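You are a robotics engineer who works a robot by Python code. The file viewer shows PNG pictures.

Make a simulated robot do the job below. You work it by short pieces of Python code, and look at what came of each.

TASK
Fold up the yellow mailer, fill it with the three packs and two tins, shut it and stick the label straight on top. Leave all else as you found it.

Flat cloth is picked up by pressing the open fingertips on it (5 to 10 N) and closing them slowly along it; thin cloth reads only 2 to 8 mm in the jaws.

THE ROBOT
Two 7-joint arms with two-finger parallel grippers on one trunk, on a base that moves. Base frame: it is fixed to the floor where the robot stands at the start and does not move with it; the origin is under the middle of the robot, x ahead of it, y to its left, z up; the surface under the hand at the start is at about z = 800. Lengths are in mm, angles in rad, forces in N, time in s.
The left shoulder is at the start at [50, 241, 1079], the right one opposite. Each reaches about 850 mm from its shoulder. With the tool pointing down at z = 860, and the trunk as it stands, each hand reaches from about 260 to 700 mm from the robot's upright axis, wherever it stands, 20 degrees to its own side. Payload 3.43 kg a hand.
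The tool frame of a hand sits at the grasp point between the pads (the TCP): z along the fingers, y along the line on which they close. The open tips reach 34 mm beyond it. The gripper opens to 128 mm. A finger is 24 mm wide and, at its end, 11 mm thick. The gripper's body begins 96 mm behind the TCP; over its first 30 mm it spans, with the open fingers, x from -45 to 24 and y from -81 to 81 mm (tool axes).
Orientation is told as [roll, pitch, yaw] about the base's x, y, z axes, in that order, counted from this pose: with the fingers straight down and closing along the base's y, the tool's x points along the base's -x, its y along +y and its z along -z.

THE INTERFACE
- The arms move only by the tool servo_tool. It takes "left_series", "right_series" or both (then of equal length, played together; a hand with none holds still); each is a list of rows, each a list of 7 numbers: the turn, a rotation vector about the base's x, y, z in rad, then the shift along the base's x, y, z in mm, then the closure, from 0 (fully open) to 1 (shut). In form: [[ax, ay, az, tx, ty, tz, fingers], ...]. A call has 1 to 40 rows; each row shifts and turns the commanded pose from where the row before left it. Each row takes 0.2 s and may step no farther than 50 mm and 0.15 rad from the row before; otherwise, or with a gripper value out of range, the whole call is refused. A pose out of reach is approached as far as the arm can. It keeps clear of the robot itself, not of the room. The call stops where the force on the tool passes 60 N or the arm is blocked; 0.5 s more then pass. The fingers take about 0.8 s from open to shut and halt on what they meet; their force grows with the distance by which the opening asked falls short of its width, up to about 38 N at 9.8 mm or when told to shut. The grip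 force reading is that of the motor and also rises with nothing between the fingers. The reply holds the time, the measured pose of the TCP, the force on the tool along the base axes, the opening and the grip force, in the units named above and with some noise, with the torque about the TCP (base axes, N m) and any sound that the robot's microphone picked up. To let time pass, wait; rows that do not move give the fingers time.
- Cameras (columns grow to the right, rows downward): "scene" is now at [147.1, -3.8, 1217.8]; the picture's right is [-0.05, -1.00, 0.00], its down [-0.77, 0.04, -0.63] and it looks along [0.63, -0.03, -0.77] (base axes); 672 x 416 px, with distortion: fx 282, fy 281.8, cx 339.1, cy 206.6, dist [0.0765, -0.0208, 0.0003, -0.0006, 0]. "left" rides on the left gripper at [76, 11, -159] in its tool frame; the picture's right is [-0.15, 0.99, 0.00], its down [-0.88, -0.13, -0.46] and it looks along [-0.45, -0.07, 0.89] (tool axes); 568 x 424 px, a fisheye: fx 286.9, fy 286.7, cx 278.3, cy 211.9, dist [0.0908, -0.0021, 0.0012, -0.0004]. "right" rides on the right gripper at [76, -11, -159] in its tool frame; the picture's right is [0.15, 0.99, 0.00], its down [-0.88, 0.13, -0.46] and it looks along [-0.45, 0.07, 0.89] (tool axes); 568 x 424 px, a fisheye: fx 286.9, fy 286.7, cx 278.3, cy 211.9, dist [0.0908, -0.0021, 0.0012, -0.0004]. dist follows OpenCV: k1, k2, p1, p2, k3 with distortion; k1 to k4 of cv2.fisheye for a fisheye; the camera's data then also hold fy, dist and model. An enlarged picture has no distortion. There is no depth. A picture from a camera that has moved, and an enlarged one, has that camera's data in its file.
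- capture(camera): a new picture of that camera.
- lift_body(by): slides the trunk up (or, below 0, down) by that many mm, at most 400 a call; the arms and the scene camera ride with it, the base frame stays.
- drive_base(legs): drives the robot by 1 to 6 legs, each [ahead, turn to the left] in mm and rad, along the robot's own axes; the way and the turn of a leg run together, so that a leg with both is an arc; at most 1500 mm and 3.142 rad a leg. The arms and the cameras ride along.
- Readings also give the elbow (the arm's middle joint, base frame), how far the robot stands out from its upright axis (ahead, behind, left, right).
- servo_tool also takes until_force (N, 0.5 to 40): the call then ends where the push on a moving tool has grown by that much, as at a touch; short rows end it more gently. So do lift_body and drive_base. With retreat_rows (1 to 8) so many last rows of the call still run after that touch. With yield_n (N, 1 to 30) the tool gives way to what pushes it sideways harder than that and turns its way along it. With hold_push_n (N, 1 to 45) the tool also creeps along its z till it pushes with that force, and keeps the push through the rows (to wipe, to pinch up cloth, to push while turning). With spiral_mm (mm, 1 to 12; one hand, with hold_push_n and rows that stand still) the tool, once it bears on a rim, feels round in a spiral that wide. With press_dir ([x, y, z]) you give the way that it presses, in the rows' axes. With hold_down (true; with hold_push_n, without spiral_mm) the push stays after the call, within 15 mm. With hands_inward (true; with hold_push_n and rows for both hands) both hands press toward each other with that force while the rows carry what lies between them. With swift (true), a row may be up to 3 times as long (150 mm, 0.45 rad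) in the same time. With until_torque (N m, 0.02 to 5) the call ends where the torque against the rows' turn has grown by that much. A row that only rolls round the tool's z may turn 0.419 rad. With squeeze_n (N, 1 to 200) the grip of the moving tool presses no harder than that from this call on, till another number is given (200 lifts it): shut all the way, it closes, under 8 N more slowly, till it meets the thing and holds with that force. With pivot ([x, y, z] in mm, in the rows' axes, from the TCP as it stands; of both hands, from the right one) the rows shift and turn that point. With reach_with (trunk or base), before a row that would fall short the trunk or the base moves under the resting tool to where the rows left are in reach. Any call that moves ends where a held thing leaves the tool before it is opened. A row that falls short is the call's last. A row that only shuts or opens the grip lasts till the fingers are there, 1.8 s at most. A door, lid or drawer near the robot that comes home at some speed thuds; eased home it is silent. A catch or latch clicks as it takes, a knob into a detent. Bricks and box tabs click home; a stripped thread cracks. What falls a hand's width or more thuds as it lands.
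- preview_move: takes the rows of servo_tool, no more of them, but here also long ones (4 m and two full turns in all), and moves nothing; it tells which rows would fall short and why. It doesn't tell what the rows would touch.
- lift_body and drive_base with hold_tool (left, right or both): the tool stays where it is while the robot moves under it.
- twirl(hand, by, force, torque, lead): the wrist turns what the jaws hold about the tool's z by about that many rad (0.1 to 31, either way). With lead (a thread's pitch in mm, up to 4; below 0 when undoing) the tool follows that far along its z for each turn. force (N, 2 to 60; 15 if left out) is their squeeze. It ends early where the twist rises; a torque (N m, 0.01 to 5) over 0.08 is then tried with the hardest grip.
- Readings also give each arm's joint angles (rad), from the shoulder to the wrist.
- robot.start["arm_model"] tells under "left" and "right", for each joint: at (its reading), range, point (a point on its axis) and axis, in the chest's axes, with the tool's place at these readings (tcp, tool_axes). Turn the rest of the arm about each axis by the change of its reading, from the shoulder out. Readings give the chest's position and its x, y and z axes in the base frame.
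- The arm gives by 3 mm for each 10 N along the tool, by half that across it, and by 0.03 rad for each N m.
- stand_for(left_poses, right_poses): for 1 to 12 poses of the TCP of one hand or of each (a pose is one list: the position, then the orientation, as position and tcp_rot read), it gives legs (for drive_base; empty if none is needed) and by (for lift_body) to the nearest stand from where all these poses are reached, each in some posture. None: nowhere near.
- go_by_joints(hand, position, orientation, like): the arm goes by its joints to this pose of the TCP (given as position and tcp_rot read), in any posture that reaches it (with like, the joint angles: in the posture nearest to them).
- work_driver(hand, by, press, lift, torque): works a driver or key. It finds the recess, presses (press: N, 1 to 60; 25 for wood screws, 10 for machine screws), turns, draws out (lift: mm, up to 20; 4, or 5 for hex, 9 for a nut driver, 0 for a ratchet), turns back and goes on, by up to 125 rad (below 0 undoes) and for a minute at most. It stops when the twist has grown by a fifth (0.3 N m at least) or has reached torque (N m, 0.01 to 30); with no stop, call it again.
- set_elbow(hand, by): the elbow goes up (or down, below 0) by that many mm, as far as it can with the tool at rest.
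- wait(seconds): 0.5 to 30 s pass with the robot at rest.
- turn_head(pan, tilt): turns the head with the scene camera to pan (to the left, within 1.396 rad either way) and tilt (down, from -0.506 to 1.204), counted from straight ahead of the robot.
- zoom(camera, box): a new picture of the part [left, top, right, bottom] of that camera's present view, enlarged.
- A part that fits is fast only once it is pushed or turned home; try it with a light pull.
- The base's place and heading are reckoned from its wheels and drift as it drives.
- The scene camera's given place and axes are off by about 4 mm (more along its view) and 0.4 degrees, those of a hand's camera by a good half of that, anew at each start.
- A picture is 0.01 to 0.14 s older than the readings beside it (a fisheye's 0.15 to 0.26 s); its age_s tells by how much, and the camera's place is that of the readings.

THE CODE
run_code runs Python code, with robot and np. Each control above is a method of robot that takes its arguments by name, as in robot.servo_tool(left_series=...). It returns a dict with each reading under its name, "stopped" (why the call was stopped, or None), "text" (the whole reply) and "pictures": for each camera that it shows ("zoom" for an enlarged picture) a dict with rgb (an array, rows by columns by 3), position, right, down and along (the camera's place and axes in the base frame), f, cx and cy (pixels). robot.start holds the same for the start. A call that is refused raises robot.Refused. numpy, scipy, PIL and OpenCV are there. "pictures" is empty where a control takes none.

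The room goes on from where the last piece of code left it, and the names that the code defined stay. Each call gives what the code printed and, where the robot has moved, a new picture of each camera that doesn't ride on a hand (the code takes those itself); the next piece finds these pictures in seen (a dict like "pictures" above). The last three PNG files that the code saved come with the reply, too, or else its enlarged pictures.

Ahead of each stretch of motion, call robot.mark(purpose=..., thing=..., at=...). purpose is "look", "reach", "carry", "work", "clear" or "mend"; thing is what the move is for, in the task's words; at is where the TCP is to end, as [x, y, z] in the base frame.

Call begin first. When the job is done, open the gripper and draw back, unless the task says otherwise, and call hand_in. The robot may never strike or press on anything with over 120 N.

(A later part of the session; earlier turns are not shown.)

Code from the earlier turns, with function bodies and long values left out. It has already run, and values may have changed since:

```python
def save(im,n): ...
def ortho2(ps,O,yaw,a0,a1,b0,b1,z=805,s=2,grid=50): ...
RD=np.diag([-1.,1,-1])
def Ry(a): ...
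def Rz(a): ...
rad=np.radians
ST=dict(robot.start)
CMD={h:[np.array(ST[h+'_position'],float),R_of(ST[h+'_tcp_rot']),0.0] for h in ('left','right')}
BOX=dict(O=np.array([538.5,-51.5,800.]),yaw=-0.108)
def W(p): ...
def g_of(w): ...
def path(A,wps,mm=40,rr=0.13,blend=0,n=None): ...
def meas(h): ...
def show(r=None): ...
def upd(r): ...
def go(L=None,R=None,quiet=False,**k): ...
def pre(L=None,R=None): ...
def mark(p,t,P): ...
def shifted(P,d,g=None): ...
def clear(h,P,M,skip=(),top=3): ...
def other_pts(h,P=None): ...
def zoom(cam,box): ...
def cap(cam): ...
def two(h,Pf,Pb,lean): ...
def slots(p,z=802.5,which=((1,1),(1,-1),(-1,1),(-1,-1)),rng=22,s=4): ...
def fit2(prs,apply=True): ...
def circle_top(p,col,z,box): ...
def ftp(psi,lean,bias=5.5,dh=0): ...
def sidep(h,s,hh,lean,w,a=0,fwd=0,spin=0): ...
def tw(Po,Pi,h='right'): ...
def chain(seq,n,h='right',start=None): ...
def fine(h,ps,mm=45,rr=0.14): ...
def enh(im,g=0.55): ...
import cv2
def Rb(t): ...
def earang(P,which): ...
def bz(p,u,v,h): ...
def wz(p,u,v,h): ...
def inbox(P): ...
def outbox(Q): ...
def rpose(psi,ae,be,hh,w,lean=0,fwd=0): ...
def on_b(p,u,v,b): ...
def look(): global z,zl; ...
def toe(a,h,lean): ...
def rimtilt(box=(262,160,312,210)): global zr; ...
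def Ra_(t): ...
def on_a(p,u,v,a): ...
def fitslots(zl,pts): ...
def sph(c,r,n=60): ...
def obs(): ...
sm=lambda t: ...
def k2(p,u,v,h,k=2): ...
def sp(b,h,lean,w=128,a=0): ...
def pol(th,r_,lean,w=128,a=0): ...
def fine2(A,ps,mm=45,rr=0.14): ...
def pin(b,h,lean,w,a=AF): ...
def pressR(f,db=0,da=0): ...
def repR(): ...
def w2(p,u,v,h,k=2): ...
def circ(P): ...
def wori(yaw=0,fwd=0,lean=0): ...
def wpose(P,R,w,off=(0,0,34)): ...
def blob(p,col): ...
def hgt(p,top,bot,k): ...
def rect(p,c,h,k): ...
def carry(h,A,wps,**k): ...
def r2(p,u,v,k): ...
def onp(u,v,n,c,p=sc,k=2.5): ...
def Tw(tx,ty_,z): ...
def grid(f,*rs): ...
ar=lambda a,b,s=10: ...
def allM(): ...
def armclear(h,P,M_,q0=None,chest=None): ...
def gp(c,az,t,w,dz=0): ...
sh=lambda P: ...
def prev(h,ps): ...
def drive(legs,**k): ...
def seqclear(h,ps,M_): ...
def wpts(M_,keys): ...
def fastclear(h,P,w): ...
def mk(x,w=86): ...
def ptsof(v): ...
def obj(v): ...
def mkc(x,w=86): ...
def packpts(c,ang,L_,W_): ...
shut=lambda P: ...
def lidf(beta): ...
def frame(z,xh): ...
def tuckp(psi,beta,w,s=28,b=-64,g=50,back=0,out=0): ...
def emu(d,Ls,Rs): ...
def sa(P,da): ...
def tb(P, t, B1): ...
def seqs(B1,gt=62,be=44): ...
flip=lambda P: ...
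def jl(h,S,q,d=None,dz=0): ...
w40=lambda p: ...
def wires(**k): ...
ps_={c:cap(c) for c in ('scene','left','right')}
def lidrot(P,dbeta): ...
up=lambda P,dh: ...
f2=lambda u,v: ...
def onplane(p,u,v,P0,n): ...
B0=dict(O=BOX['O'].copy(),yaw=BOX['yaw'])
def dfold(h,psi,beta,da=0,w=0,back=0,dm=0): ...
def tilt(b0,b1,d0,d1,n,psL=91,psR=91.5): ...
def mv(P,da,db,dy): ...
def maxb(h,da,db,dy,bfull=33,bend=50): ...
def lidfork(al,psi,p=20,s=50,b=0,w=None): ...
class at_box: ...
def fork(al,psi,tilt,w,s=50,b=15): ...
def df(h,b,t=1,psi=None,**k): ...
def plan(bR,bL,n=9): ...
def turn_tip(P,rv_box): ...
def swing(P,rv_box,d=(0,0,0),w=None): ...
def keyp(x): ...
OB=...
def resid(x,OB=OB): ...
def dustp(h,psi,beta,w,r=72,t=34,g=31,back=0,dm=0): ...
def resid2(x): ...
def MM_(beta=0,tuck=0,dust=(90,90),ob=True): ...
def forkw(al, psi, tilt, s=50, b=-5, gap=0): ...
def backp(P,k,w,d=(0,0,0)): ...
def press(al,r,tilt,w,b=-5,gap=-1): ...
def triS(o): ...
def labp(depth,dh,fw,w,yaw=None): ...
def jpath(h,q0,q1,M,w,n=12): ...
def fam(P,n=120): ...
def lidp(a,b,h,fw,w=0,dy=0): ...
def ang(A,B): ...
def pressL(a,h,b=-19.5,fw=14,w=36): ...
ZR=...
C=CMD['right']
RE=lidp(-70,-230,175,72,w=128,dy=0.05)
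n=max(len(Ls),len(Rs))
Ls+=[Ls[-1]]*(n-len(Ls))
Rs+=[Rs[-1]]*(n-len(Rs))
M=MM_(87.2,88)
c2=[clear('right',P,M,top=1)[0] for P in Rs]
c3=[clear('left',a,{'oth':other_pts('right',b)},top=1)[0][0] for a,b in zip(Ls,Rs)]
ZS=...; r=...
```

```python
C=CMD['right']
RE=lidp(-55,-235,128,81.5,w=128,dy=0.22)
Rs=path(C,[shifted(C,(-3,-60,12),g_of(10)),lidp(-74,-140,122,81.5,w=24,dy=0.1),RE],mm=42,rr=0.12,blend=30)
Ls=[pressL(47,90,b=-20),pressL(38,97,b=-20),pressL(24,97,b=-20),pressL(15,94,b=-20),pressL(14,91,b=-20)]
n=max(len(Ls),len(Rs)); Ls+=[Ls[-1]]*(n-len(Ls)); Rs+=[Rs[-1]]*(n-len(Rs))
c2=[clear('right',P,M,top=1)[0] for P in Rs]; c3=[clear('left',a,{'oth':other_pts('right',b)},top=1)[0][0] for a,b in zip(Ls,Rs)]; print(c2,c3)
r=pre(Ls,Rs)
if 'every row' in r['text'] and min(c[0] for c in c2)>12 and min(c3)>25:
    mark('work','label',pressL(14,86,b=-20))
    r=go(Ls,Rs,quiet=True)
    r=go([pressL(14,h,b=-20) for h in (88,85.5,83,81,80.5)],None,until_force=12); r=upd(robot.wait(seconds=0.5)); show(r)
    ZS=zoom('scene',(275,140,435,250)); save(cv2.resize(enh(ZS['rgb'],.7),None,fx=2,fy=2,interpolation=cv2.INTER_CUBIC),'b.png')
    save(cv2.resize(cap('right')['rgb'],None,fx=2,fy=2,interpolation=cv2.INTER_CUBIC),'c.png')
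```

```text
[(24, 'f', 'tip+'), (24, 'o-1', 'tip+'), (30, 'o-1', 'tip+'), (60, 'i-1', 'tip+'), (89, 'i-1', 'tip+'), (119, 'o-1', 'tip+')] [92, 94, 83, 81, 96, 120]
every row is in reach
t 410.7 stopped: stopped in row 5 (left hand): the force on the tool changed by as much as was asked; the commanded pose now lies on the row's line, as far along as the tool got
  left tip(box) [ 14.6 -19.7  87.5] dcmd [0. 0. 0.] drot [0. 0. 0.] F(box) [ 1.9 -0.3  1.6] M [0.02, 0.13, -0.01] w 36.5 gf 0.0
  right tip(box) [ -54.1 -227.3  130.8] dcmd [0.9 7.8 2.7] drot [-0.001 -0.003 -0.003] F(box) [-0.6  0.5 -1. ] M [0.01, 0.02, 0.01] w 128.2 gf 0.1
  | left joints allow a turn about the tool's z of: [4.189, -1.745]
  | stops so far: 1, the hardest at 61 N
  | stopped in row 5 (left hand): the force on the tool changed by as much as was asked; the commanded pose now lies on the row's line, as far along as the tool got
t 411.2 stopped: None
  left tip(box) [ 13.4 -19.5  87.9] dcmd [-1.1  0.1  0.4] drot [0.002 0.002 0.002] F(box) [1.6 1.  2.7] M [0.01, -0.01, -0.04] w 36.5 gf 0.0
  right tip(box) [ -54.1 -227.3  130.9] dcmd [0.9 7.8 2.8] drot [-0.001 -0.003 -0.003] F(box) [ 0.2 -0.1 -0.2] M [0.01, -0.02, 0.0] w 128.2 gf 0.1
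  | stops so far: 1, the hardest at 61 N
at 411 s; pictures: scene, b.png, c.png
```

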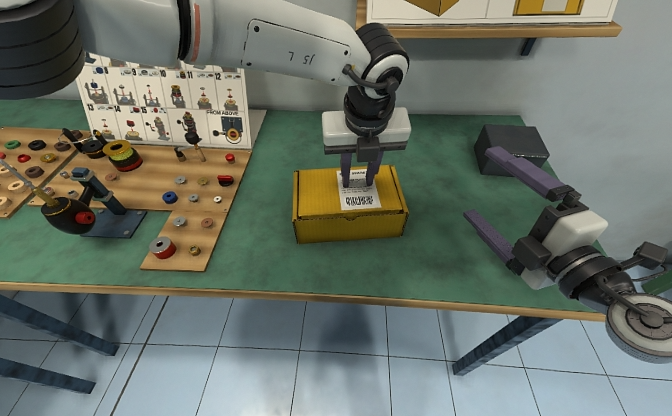

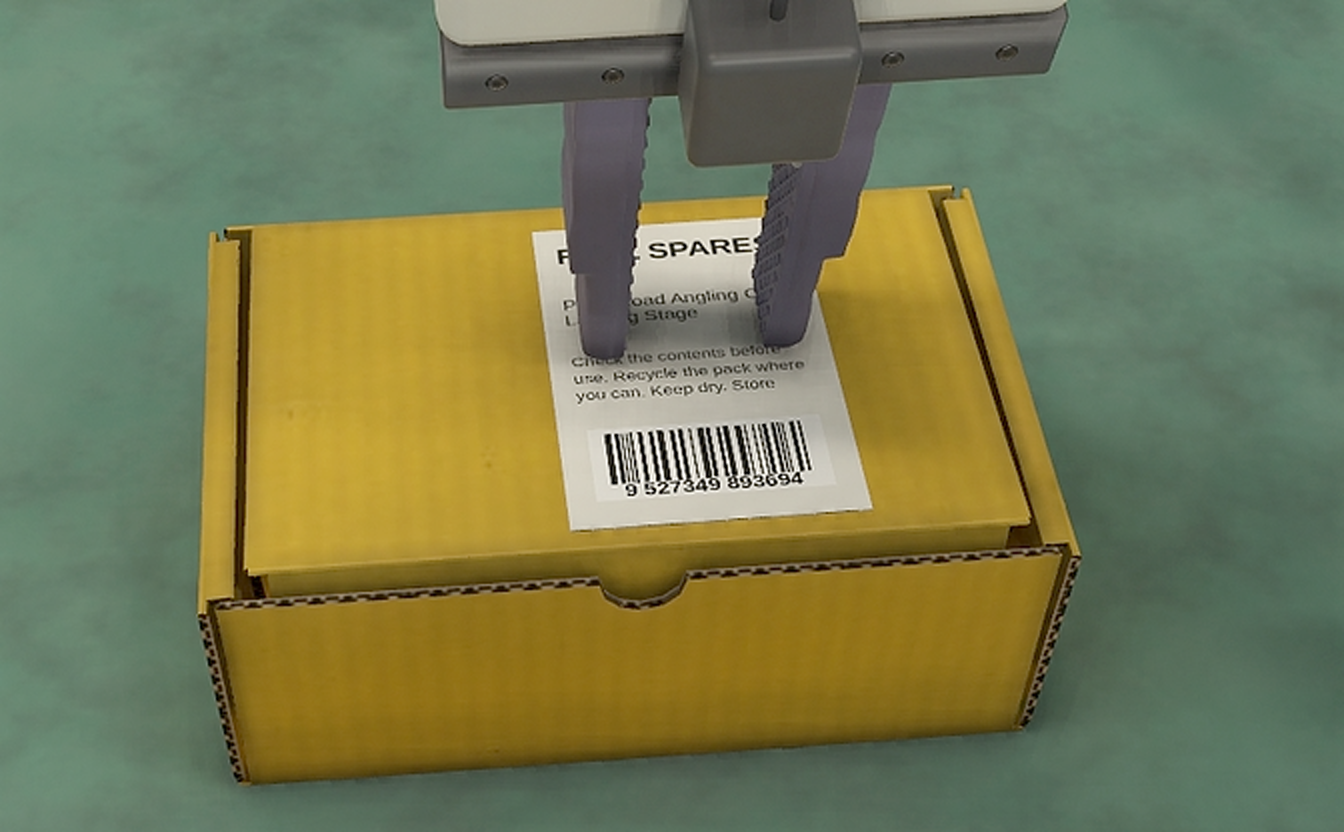

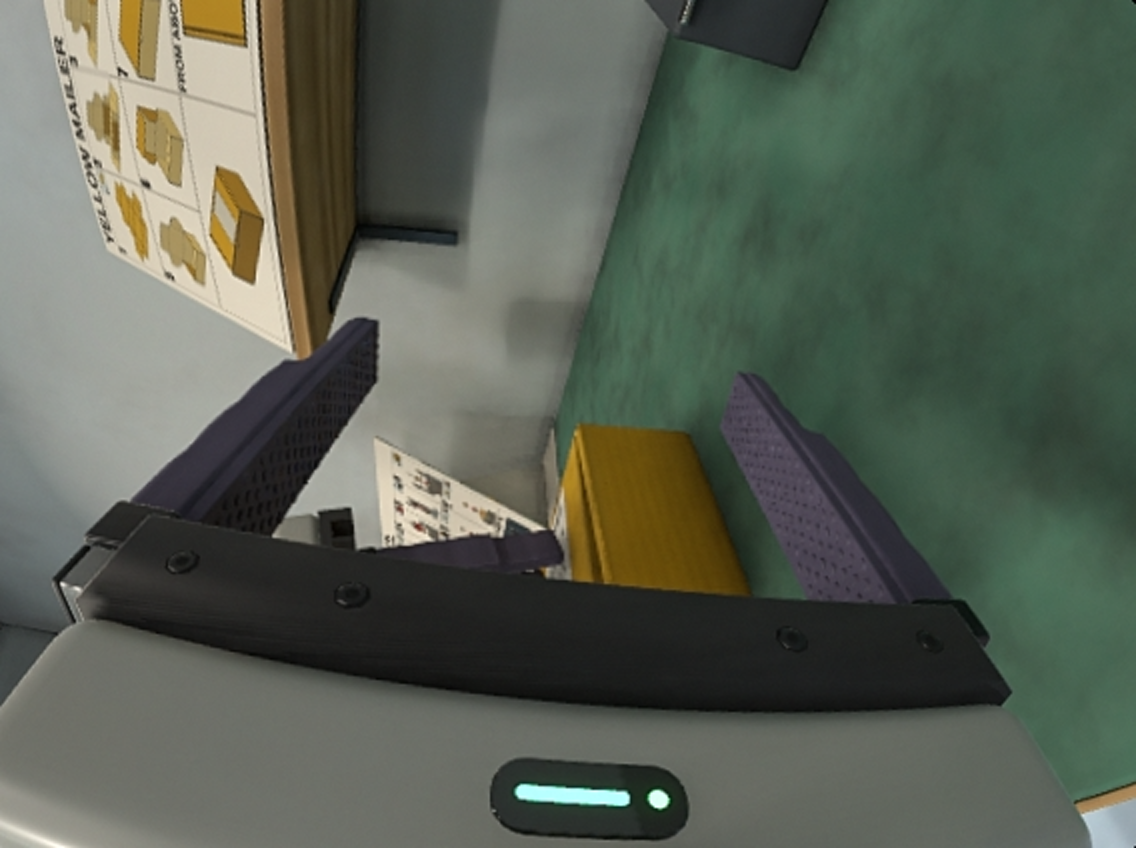

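```python
CMD['left']=meas('left'); CMD['left'][2]=g_of(36)
Ls=[pressL(12,94,b=-20),pressL(2,99,b=-20),pressL(-14,99,b=-20),pressL(-24,96,b=-20),pressL(-25,93,b=-20)]
r=pre(Ls)
mark('work','label',pressL(-25,86,b=-20))
r=go(Ls,quiet=True)
r=go([pressL(-25,h,b=-20) for h in (90,87.5,85,83,81,79,77)],None,until_force=13); r=upd(robot.wait(seconds=0.5)); show(r)
ZS=zoom('scene',(275,140,435,250)); save(cv2.resize(enh(ZS['rgb'],.7),None,fx=2,fy=2,interpolation=cv2.INTER_CUBIC),'b.png')
ZR=zoom('right',(255,200,385,300)); save(cv2.resize(enh(ZR['rgb'],.8),None,fx=2,fy=2,interpolation=cv2.INTER_CUBIC),'c.png')
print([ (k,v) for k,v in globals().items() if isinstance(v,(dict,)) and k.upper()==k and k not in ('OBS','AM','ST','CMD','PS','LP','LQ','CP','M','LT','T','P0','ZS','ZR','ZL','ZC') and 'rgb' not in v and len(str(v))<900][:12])
```

```text
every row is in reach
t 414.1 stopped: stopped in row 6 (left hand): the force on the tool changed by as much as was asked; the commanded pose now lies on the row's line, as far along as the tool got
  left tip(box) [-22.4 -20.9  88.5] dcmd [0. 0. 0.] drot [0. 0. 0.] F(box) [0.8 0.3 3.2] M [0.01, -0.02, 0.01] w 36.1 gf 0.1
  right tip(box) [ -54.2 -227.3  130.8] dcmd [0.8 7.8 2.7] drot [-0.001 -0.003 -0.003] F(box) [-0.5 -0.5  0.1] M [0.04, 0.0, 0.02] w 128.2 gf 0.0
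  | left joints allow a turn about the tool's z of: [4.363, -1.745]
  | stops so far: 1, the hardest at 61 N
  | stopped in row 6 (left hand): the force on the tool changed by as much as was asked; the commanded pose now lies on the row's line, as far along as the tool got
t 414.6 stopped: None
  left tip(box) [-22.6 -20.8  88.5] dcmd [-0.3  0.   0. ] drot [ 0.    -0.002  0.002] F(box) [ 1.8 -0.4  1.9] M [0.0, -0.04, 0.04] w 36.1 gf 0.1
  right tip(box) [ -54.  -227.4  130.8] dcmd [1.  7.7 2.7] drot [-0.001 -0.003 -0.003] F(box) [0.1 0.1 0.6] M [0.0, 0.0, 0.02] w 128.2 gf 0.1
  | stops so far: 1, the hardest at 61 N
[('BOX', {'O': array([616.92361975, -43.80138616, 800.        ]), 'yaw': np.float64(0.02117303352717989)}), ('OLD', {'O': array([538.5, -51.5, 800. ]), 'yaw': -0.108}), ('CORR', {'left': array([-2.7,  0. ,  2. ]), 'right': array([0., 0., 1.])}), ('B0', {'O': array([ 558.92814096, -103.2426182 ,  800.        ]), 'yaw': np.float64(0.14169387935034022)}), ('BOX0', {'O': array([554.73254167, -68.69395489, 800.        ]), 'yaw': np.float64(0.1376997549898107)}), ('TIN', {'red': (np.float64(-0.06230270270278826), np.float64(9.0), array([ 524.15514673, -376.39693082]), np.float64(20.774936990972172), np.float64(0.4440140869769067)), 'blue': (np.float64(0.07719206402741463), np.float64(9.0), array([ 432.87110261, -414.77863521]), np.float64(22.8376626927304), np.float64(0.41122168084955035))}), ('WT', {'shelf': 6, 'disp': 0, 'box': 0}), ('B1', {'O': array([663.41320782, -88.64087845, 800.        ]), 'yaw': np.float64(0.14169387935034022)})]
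at 415 s; pictures: scene, b.png, c.png
```

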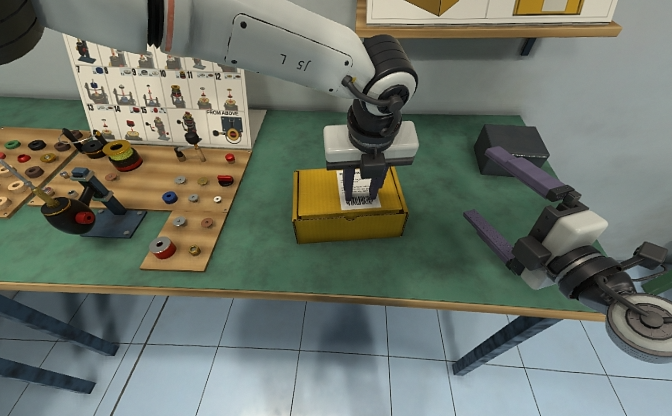

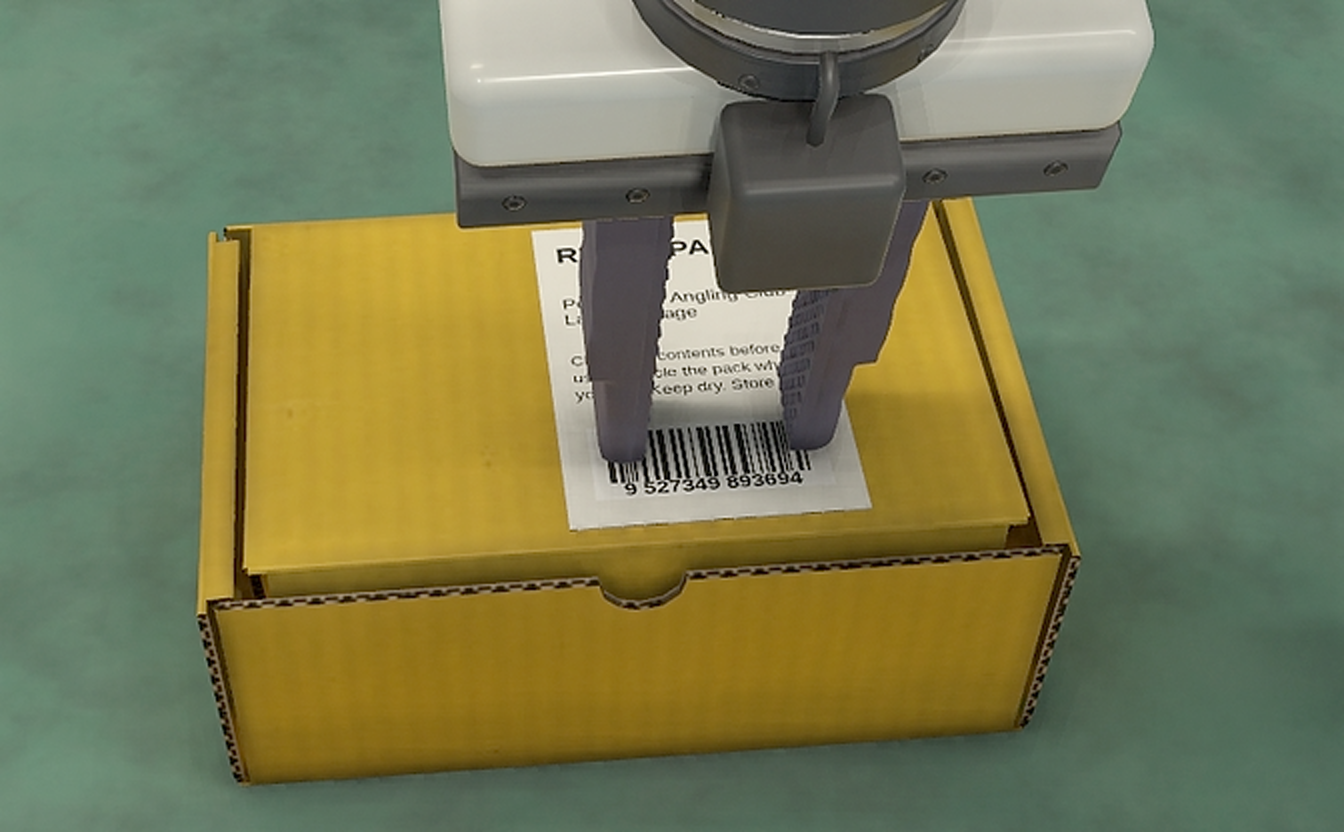

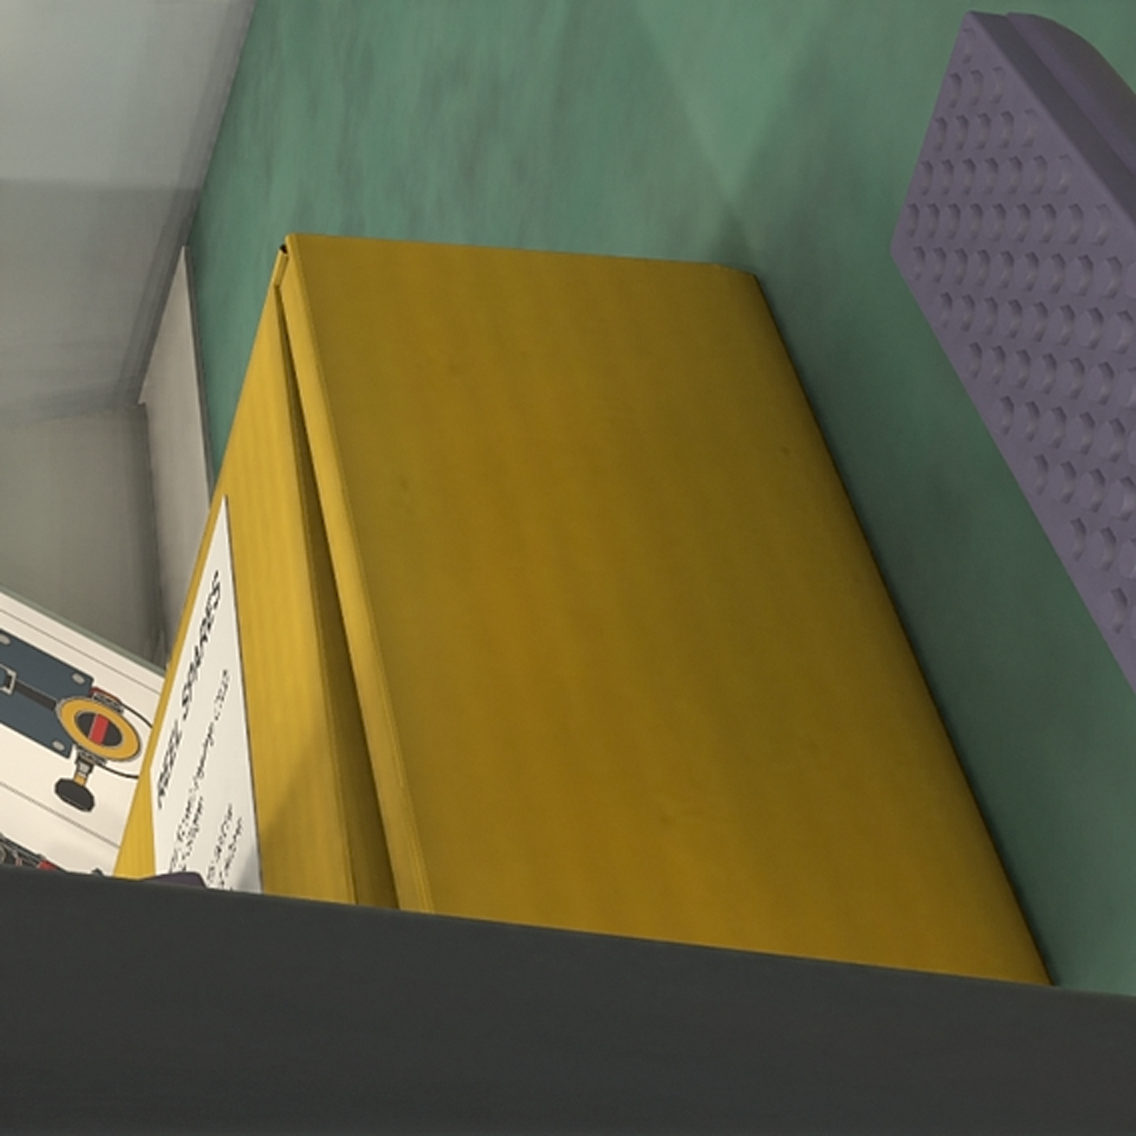

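```python
pr0=[o[1] for o in OB if o[0]=='FR'][1]; Z10=OB[0][1]
def top(p,z,O,yaw,s=5): return enh(ortho2(p,O[:2],yaw,-90,30,-120,120,z=z,s=s,grid=0),.7)
# frames of the box at those times
Oa,ya=B0['O'],B0['yaw']
Ob=B0['O']+Rz(B0['yaw'])@np.array([58,52,0.]); yb=B0['yaw']-0.19; Ob=Ob+Rz(yb)@np.array([-7.2,0,0]); yb+=0.031
ims=[top(ps_['left'],811.75,Oa,ya),top(pr0,811.75,Ob,yb)]
for im in ims:
    for a in (-66,-56,-46): cv2.line(im,(0,(30-a)*5),(1200,(30-a)*5),(255,0,0),1)
save(np.vstack(ims),'a.png')
ims=[top(ps_['left'],802.75,Oa,ya),top(pr0,802.75,Ob,yb)]
for im in ims:
    for a in (-66,-56,-46): cv2.line(im,(0,(30-a)*5),(1200,(30-a)*5),(255,0,0),1)
save(np.vstack(ims),'b.png')
```

```text
at 415 s; pictures: a.png, b.png
```

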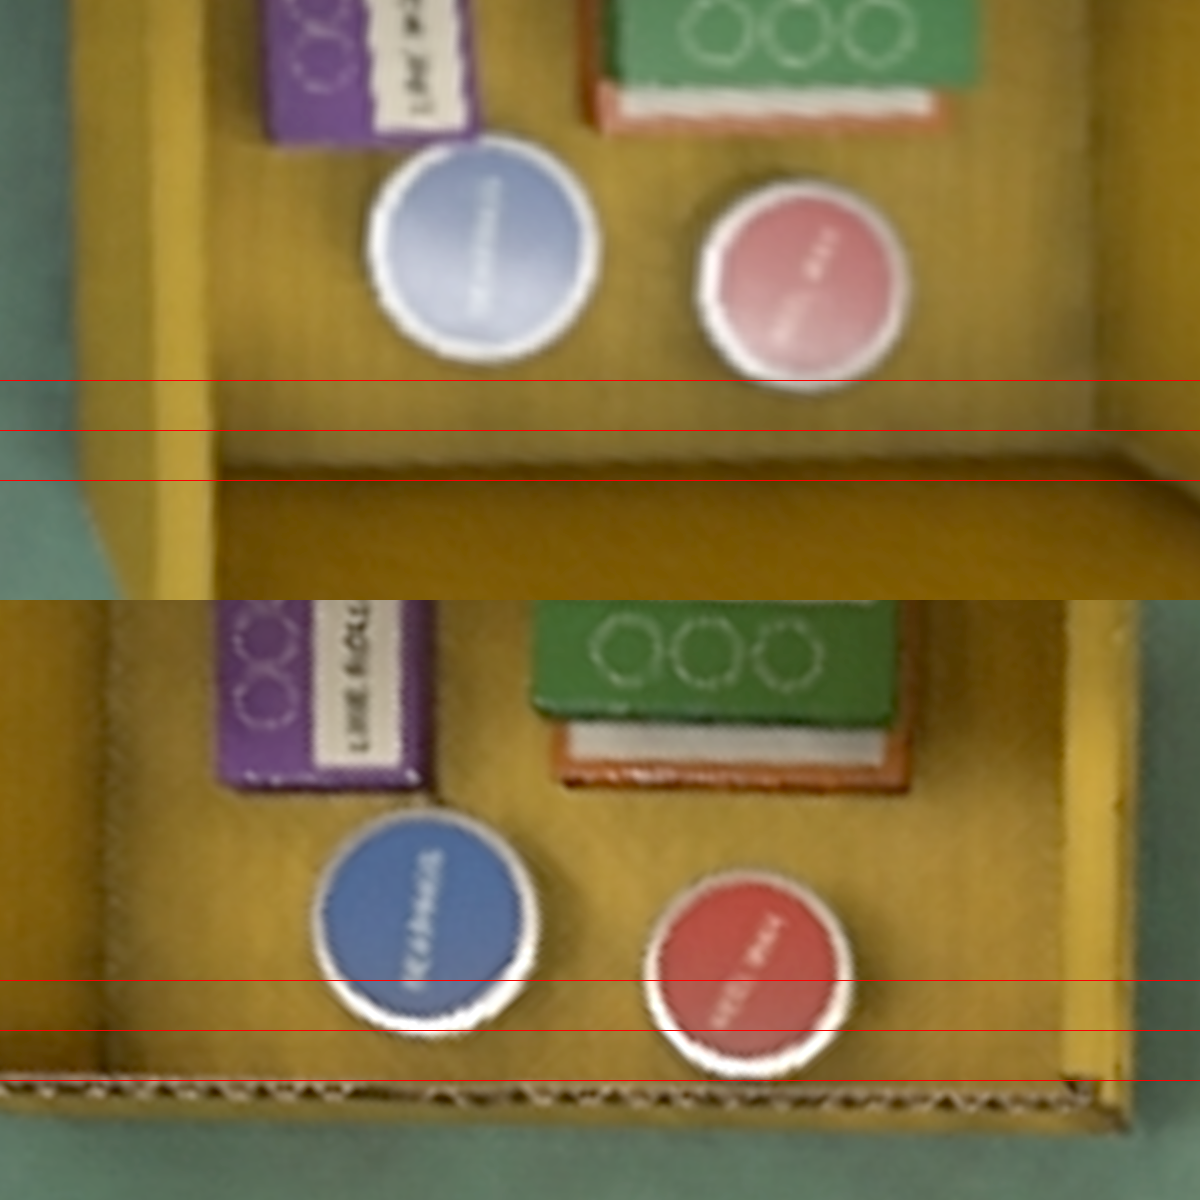

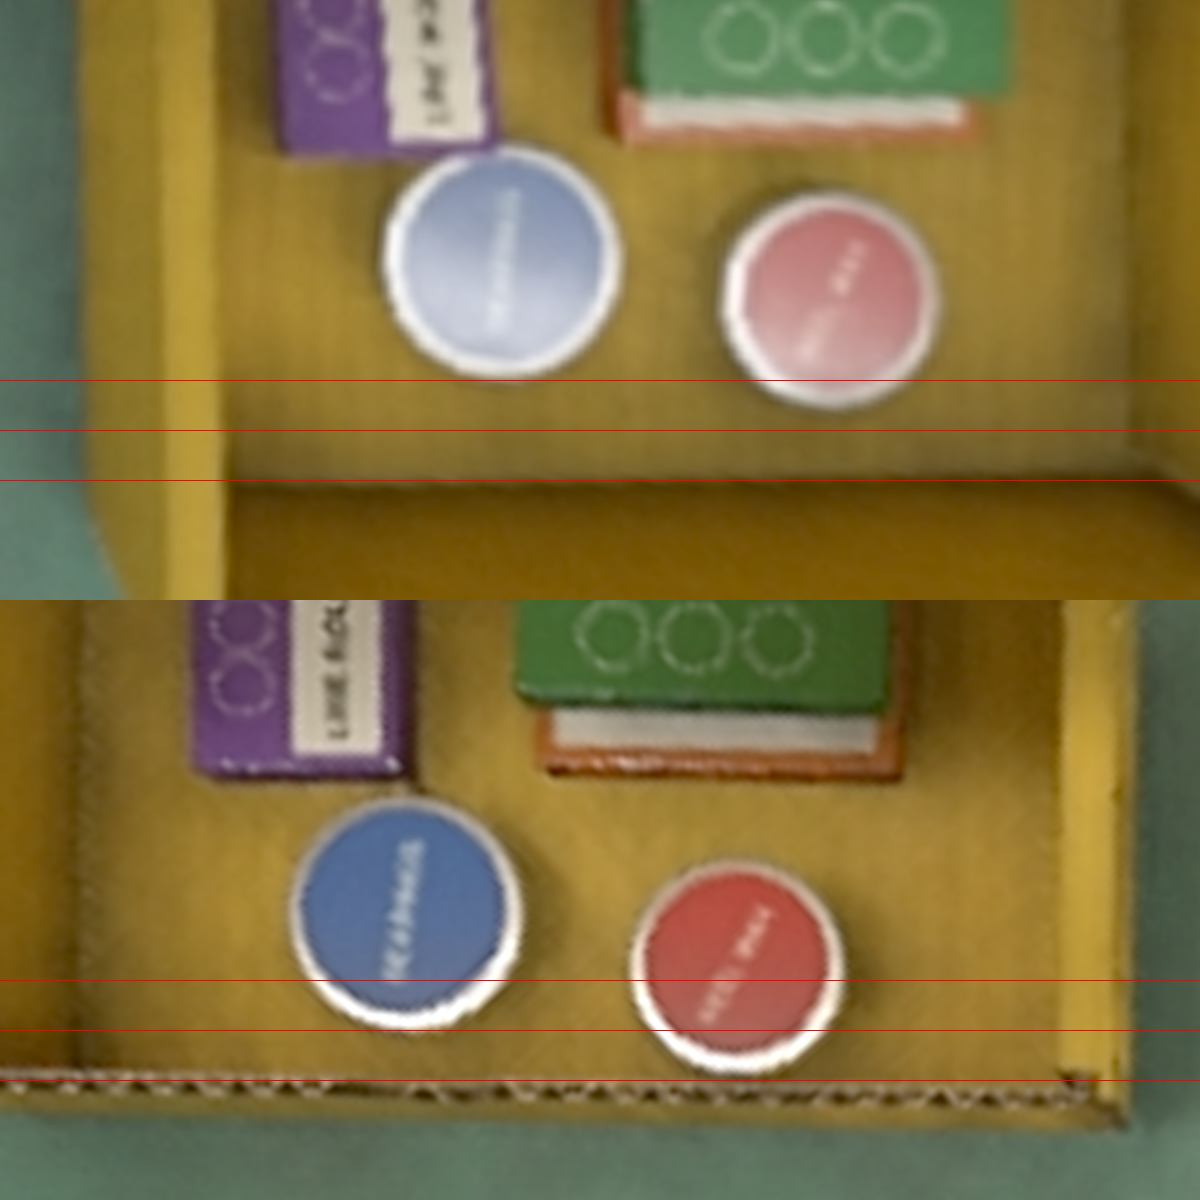

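```python
for h in CMD: CMD[h]=meas(h)
CMD['left'][2]=g_of(36); CMD['right'][2]=0.0
def frontR(a,h,b=0,fw=90,w=0,roll=180,dy=0): return wpose(W((a,b,h)),Rz(BOX['yaw']+dy)@Ry(-rad(fw))@Rz(rad(roll))@RD,w)
M=MM_(87.5,88)
for fw in (90,87):
    E=frontR(-76,93,fw=fw)
    Rs=path(CMD['right'],[frontR(-88,118,b=-130,fw=84,w=30,roll=130,dy=0.1),frontR(-90,102,b=-35,fw=fw-1,roll=172),E],mm=40,rr=0.14,blend=35)
    print(len(Rs),[clear('right',P,M,top=1)[0] for P in Rs]); pre(None,Rs+[frontR(-58,93,fw=fw),frontR(-58,100,fw=fw),frontR(-85,104,fw=fw)])
q=jl('right',Rs[::3]+[Rs[-1]],ST['right_joint angles'])
Ls=[pressL(-20,96,b=-19),pressL(10,100,b=-12),pressL(45,99,b=-4),pressL(68,96,b=0),pressL(72.5,91,b=0)]
NS=pressL(196,48,b=-4,fw=42,w=40); NE=pressL(36,60,b=-4,fw=42,w=40)
Ln=path(pressL(72.5,86,b=0),[pressL(80,100,b=0,fw=16),pressL(150,85,b=-3,fw=35,w=40),NS],mm=40,rr=0.13,blend=30)
print([clear('left',P,M,top=1)[0] for P in Ln]); pre(Ls+Ln+[NE]); seqclear('left',[NS],obs())
for a in (112,116,120): print(a,clear('left',pressL(a,54,b=-4,fw=42,w=40),M,top=1))
```

```text
12 [(100, 'i-1', 'tip+'), (86, 'i-1', 'tip+'), (70, 'o-1', 'tip+'), (54, 'o-1', 'tip+'), (40, 'o-1', 'tip+'), (30, 'o-1', 'tip+'), (24, 'o-1', 'tip+'), (24, 'f', 'tip+'), (24, 'f', 'tip+'), (23, 'f', 'tip+'), (20, 'f', 'tip+'), (8, 'f', 'tip+')]
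every row is in reach
12 [(100, 'i-1', 'tip+'), (86, 'i-1', 'tip+'), (71, 'i-1', 'tip+'), (55, 'o-1', 'tip+'), (40, 'o-1', 'tip+'), (30, 'o-1', 'tip+'), (25, 'f', 'tip+'), (24, 'f', 'tip+'), (24, 'f', 'tip+'), (24, 'f', 'tip+'), (20, 'f', 'tip+'), (8, 'f', 'tip+')]
every row is in reach
  1 0.0 [ 1.12  1.4  -1.99  2.37 -0.91 -0.97  0.37] [ 302. -309.  967.] [ 191. -542. 1121.]
  2 0.0 [ 1.04  1.12 -2.03  2.42 -0.86 -1.36 -0.18] [ 278. -237.  954.] [ 257. -512. 1076.]
  3 0.0 [ 0.99  0.81 -2.05  2.38 -0.82 -1.67 -0.67] [ 264. -169.  940.] [ 316. -452. 1028.]
  4 0.0 [ 0.98  0.52 -2.05  2.25 -0.75 -1.88 -1.08] [ 261. -104.  926.] [ 357. -380.  998.]
  5 0.0 [ 0.99  0.32 -2.04  2.07 -0.68 -1.94 -1.31] [272. -50. 907.] [ 377. -320.  987.]
[(20, 'b', 'tip+'), (38, 'b', 'tip+'), (53, 'lid', 'tip+'), (54, 'shelf', 'cam'), (38, 'lid', 'plug')]
every row is in reach
  [813. -44. 848.] e 0.0 [ 1.65 -0.3  -2.43  0.69 -1.58  0.73  1.3 ] el [ 424.  139. 1166.] [(129, 'shelf'), (183, 'brack')] [(51, 'shelf', 'cam')]
112 [(4, 'b', 'fin+')]
116 [(7, 'b', 'fin+')]
120 [(10, 'b', 'fin+')]
at 415 s; pictures: scene
```

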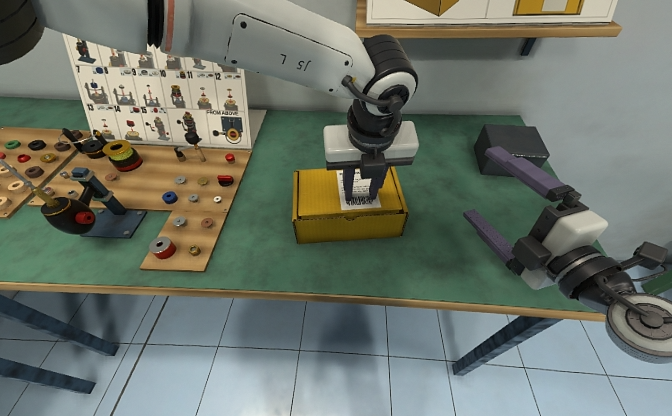

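```python
E=frontR(-74,93,fw=90)
Rs=path(CMD['right'],[frontR(-88,118,b=-130,fw=84,w=30,roll=130,dy=0.1),frontR(-90,102,b=-35,fw=89,roll=172),frontR(-82,95,b=-3,fw=90,roll=179),E],mm=40,rr=0.14,blend=30)
Ls=[pressL(-20,96,b=-19),pressL(10,100,b=-12),pressL(42,99,b=-4),pressL(64,97,b=0),pressL(71,93,b=0)]+[pressL(72,h,b=0) for h in (90,88,86,84.5,83,81.5,80)]
n=max(len(Ls),len(Rs)); Ls+=[Ls[-1]]*(n-len(Ls)); Rs+=[Rs[-1]]*(n-len(Rs))
c3=[clear('left',a,{'oth':other_pts('right',b)},top=1)[0][0] for a,b in zip(Ls,Rs)]; print(c3)
r=pre(Ls,Rs)
if 'every row' in r['text'] and min(c3)>30:
    mark('mend','lid of the yellow mailer',E)
    r=go(Ls,Rs); r=upd(robot.wait(seconds=0.5)); show(r)
    ZS=zoom('scene',(275,140,435,250)); save(cv2.resize(enh(ZS['rgb'],.7),None,fx=2,fy=2,interpolation=cv2.INTER_CUBIC),'b.png')
    save(cv2.resize(cap('right')['rgb'],None,fx=2,fy=2,interpolation=cv2.INTER_CUBIC),'c.png')
```

```text
[91, 84, 100, 120, 125, 126, 128, 125, 122, 120, 120, 117]
every row is in reach
t 418.2 stopped: None
  left tip(box) [70.   1.1 83.5] dcmd [-1.9  1.1  3.5] drot [-0.     0.003  0.   ] F(box) [1.2 0.6 6.9] M [0.0, -0.02, -0.02] w 36.1 gf 0.0
  right tip(box) [-71.6  -2.5  92.5] dcmd [ 2.4 -2.5 -0.6] drot [ 0.    -0.002 -0.002] F(box) [ 0.2 -0.7  0.1] M [-0.01, -0.01, 0.0] w 0.0 gf 29.3
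  | left joints allow a turn about the tool's z of: [4.014, -2.094]
  | right joints allow a turn about the tool's z of: [4.712, -1.745]
  | stops so far: 1, the hardest at 61 N
t 418.7 stopped: None
  left tip(box) [70.   1.1 83.5] dcmd [-1.9  1.1  3.5] drot [-0.     0.003  0.   ] F(box) [ 1.1 -0.4  7.2] M [-0.03, -0.02, 0.03] w 36.1 gf 0.1
  right tip(box) [-71.6  -2.7  92.4] dcmd [ 2.4 -2.6 -0.7] drot [ 0.001 -0.002 -0.003] F(box) [ 0.9 -0.4  0.3] M [0.0, 0.01, -0.03] w 0.0 gf 28.6
  | stops so far: 1, the hardest at 61 N
at 419 s; pictures: scene, b.png, c.png
```

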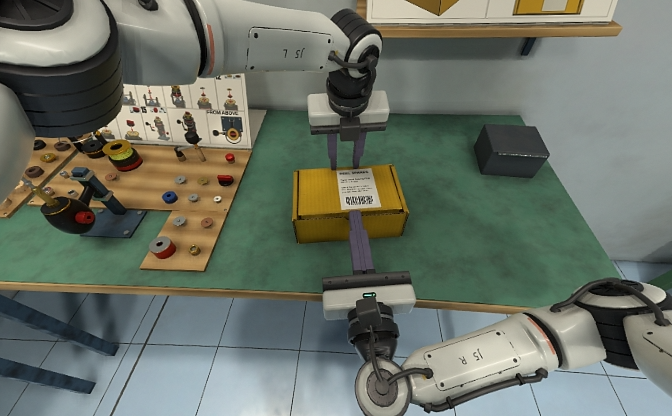

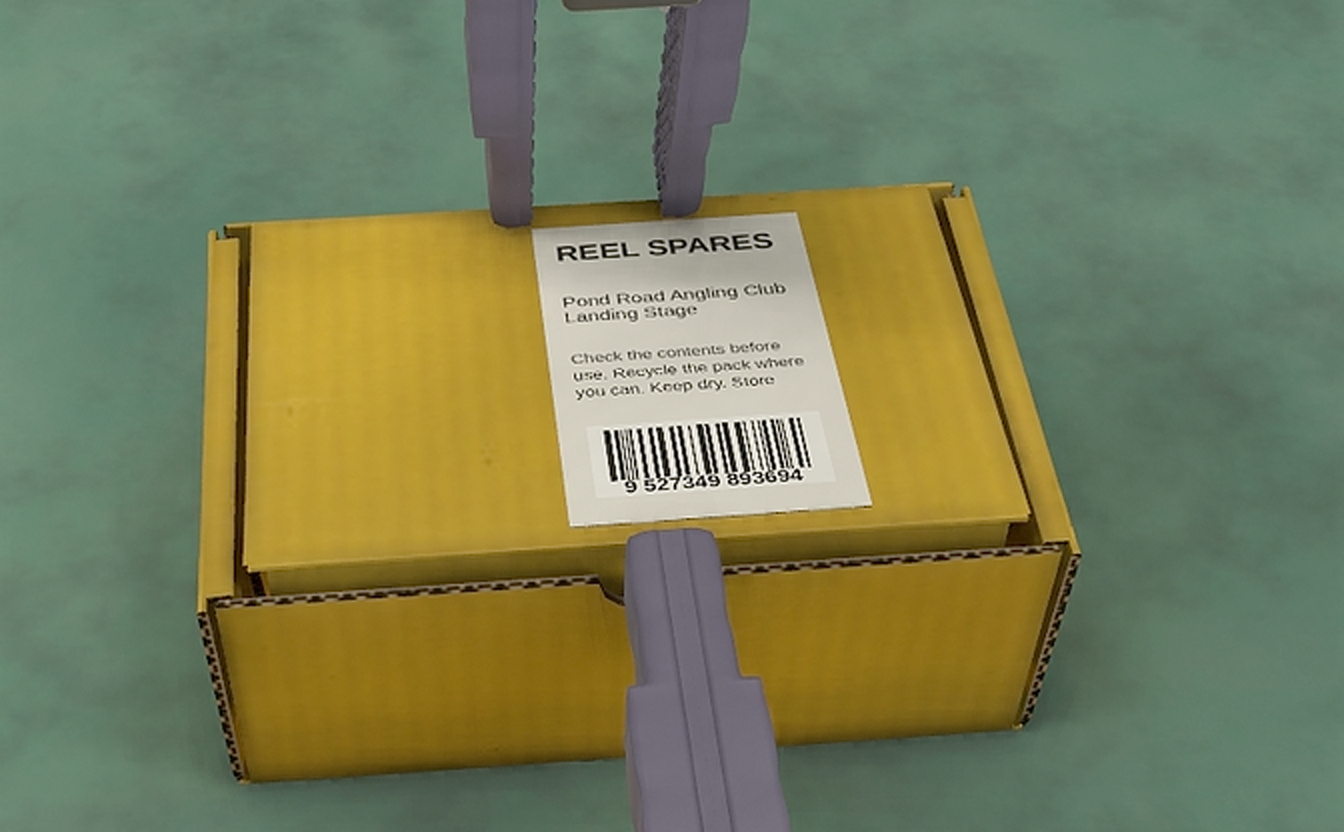

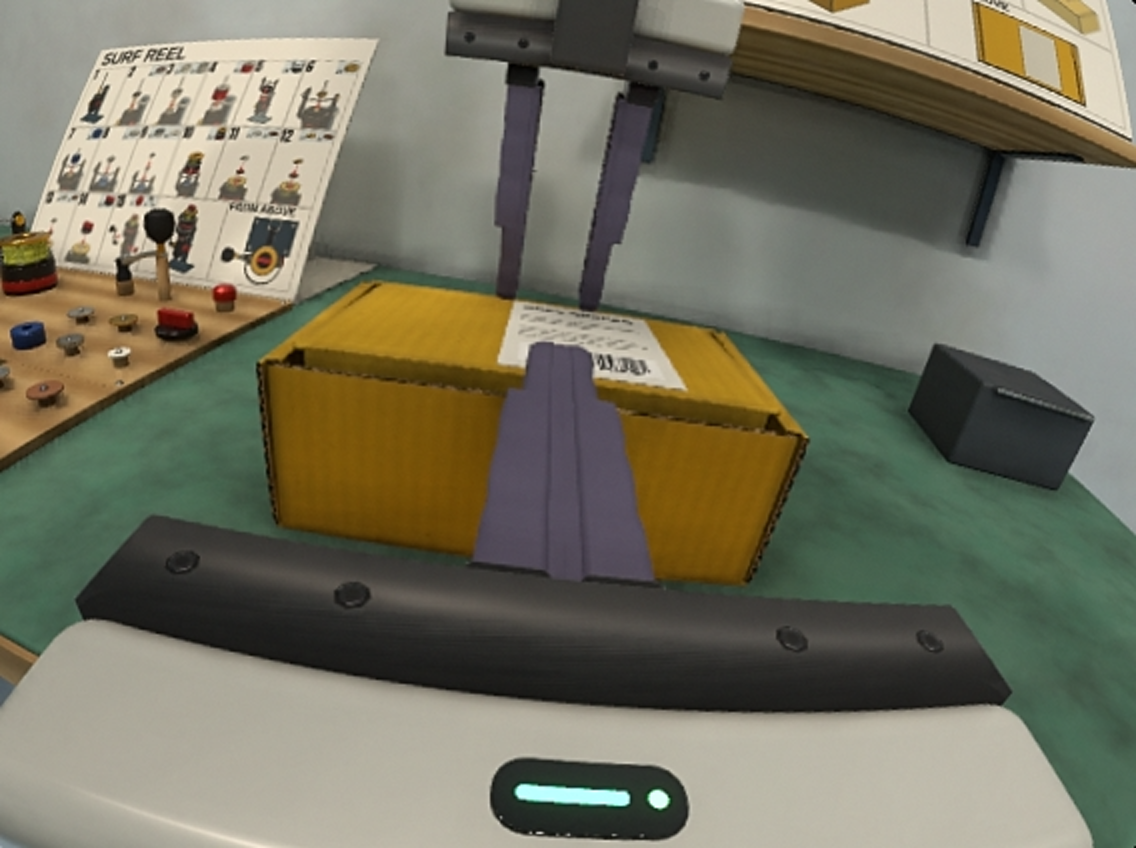

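```python
C=CMD['right']
Rs=[shifted(C,(d,1.5,0)) for d in (6,9,11,12.5)]
Ls=[pressL(72,79,b=0)]*4
mark('mend','lid of the yellow mailer',Rs[-1])
r=go(Ls,Rs); r=upd(robot.wait(seconds=0.5)); show(r)
Z0=zoom('right',(330,170,420,240)); save(cv2.resize(enh(Z0['rgb'],.7),None,fx=2,fy=2,interpolation=cv2.INTER_CUBIC),'c.png')
```

```text
t 419.8 stopped: None
  left tip(box) [73.2  1.2 82.4] dcmd [1.  1.2 3.4] drot [-0.001 -0.004 -0.002] F(box) [4.1 0.1 6.5] M [0.05, -0.11, -0.01] w 36.1 gf 0.1
  right tip(box) [-62.6   0.6  91.2] dcmd [-1.1 -0.8 -1.9] drot [ 0.001 -0.003 -0.005] F(box) [-5.8 -1.6  2.1] M [-0.05, 0.02, -0.1] w 0.0 gf 28.7
  | left joints allow a turn about the tool's z of: [4.014, -2.094]
  | right joints allow a turn about the tool's z of: [4.712, -1.92]
  | stops so far: 1, the hardest at 61 N
t 420.3 stopped: None
  left tip(box) [73.3  1.2 82.4] dcmd [1.1 1.2 3.4] drot [-0.001 -0.004 -0.002] F(box) [ 4.9 -0.   7.9] M [0.01, -0.14, -0.02] w 36.1 gf 0.0
  right tip(box) [-62.5   0.4  91.3] dcmd [-1.  -0.8 -1.9] drot [ 0.002 -0.004 -0.009] F(box) [-5.8 -2.1  2. ] M [-0.02, 0.03, -0.1] w 0.0 gf 28.3
  | stops so far: 1, the hardest at 61 N
at 420 s; pictures: scene, c.png
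```

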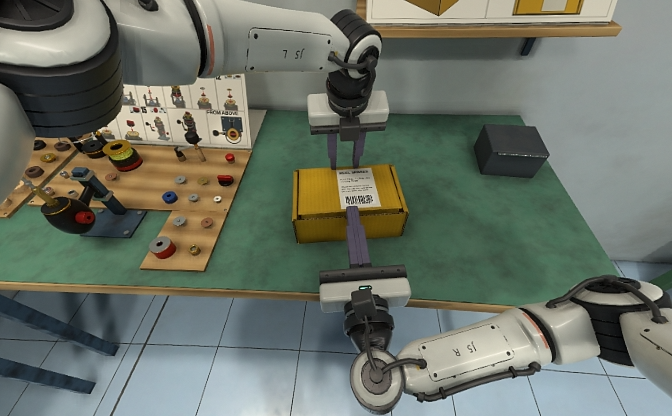

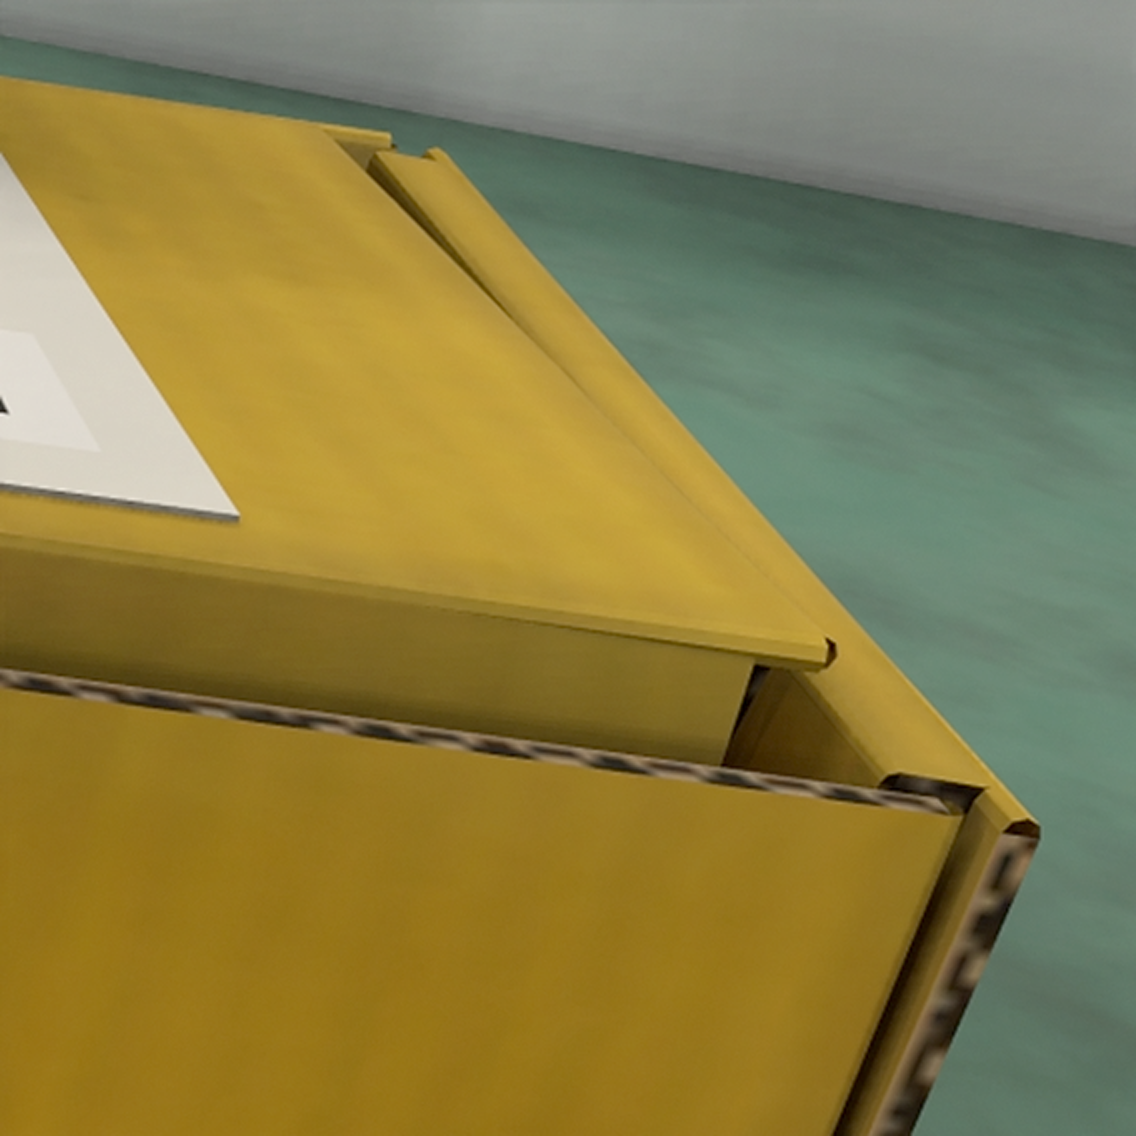

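```python
C=CMD['right']
Rs=[shifted(C,(0.3*k,0,2*k)) for k in (1,2,3,4)]
mark('mend','lid of the yellow mailer',Rs[-1])
r=go(None,Rs); r=upd(robot.wait(seconds=0.5)); show(r)
Z0=zoom('right',(330,170,420,240)); save(cv2.resize(enh(Z0['rgb'],.7),None,fx=2,fy=2,interpolation=cv2.INTER_CUBIC),'c.png')
ZS=zoom('scene',(275,140,435,250)); save(cv2.resize(enh(ZS['rgb'],.7),None,fx=2,fy=2,interpolation=cv2.INTER_CUBIC),'b.png')
```

```text
t 421.4 stopped: None
  left tip(box) [73.6  1.3 82.6] dcmd [1.4 1.4 3.6] drot [-0.002 -0.004 -0.002] F(box) [ 3.5 -0.4  7.7] M [-0.01, -0.11, -0.02] w 36.1 gf 0.1
  right tip(box) [-59.8   1.   99.2] dcmd [ 0.5 -0.4 -1.7] drot [ 0.002  0.003 -0.004] F(box) [-3.4  0.1 -2.4] M [-0.02, 0.09, -0.01] w 0.0 gf 28.9
  | right joints allow a turn about the tool's z of: [4.712, -1.745]
  | stops so far: 1, the hardest at 61 N
t 421.9 stopped: None
  left tip(box) [73.5  1.3 82.5] dcmd [1.3 1.4 3.5] drot [-0.002 -0.004 -0.002] F(box) [ 3.  -0.8  7.6] M [0.0, -0.14, 0.04] w 36.1 gf 0.0
  right tip(box) [-59.8   0.9  99.3] dcmd [ 0.5 -0.6 -1.6] drot [ 0.001  0.002 -0.001] F(box) [-3.2  0.7 -1.2] M [0.01, 0.08, 0.03] w 0.0 gf 28.3
  | stops so far: 1, the hardest at 61 N
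at 422 s; pictures: scene, c.png, b.png
```

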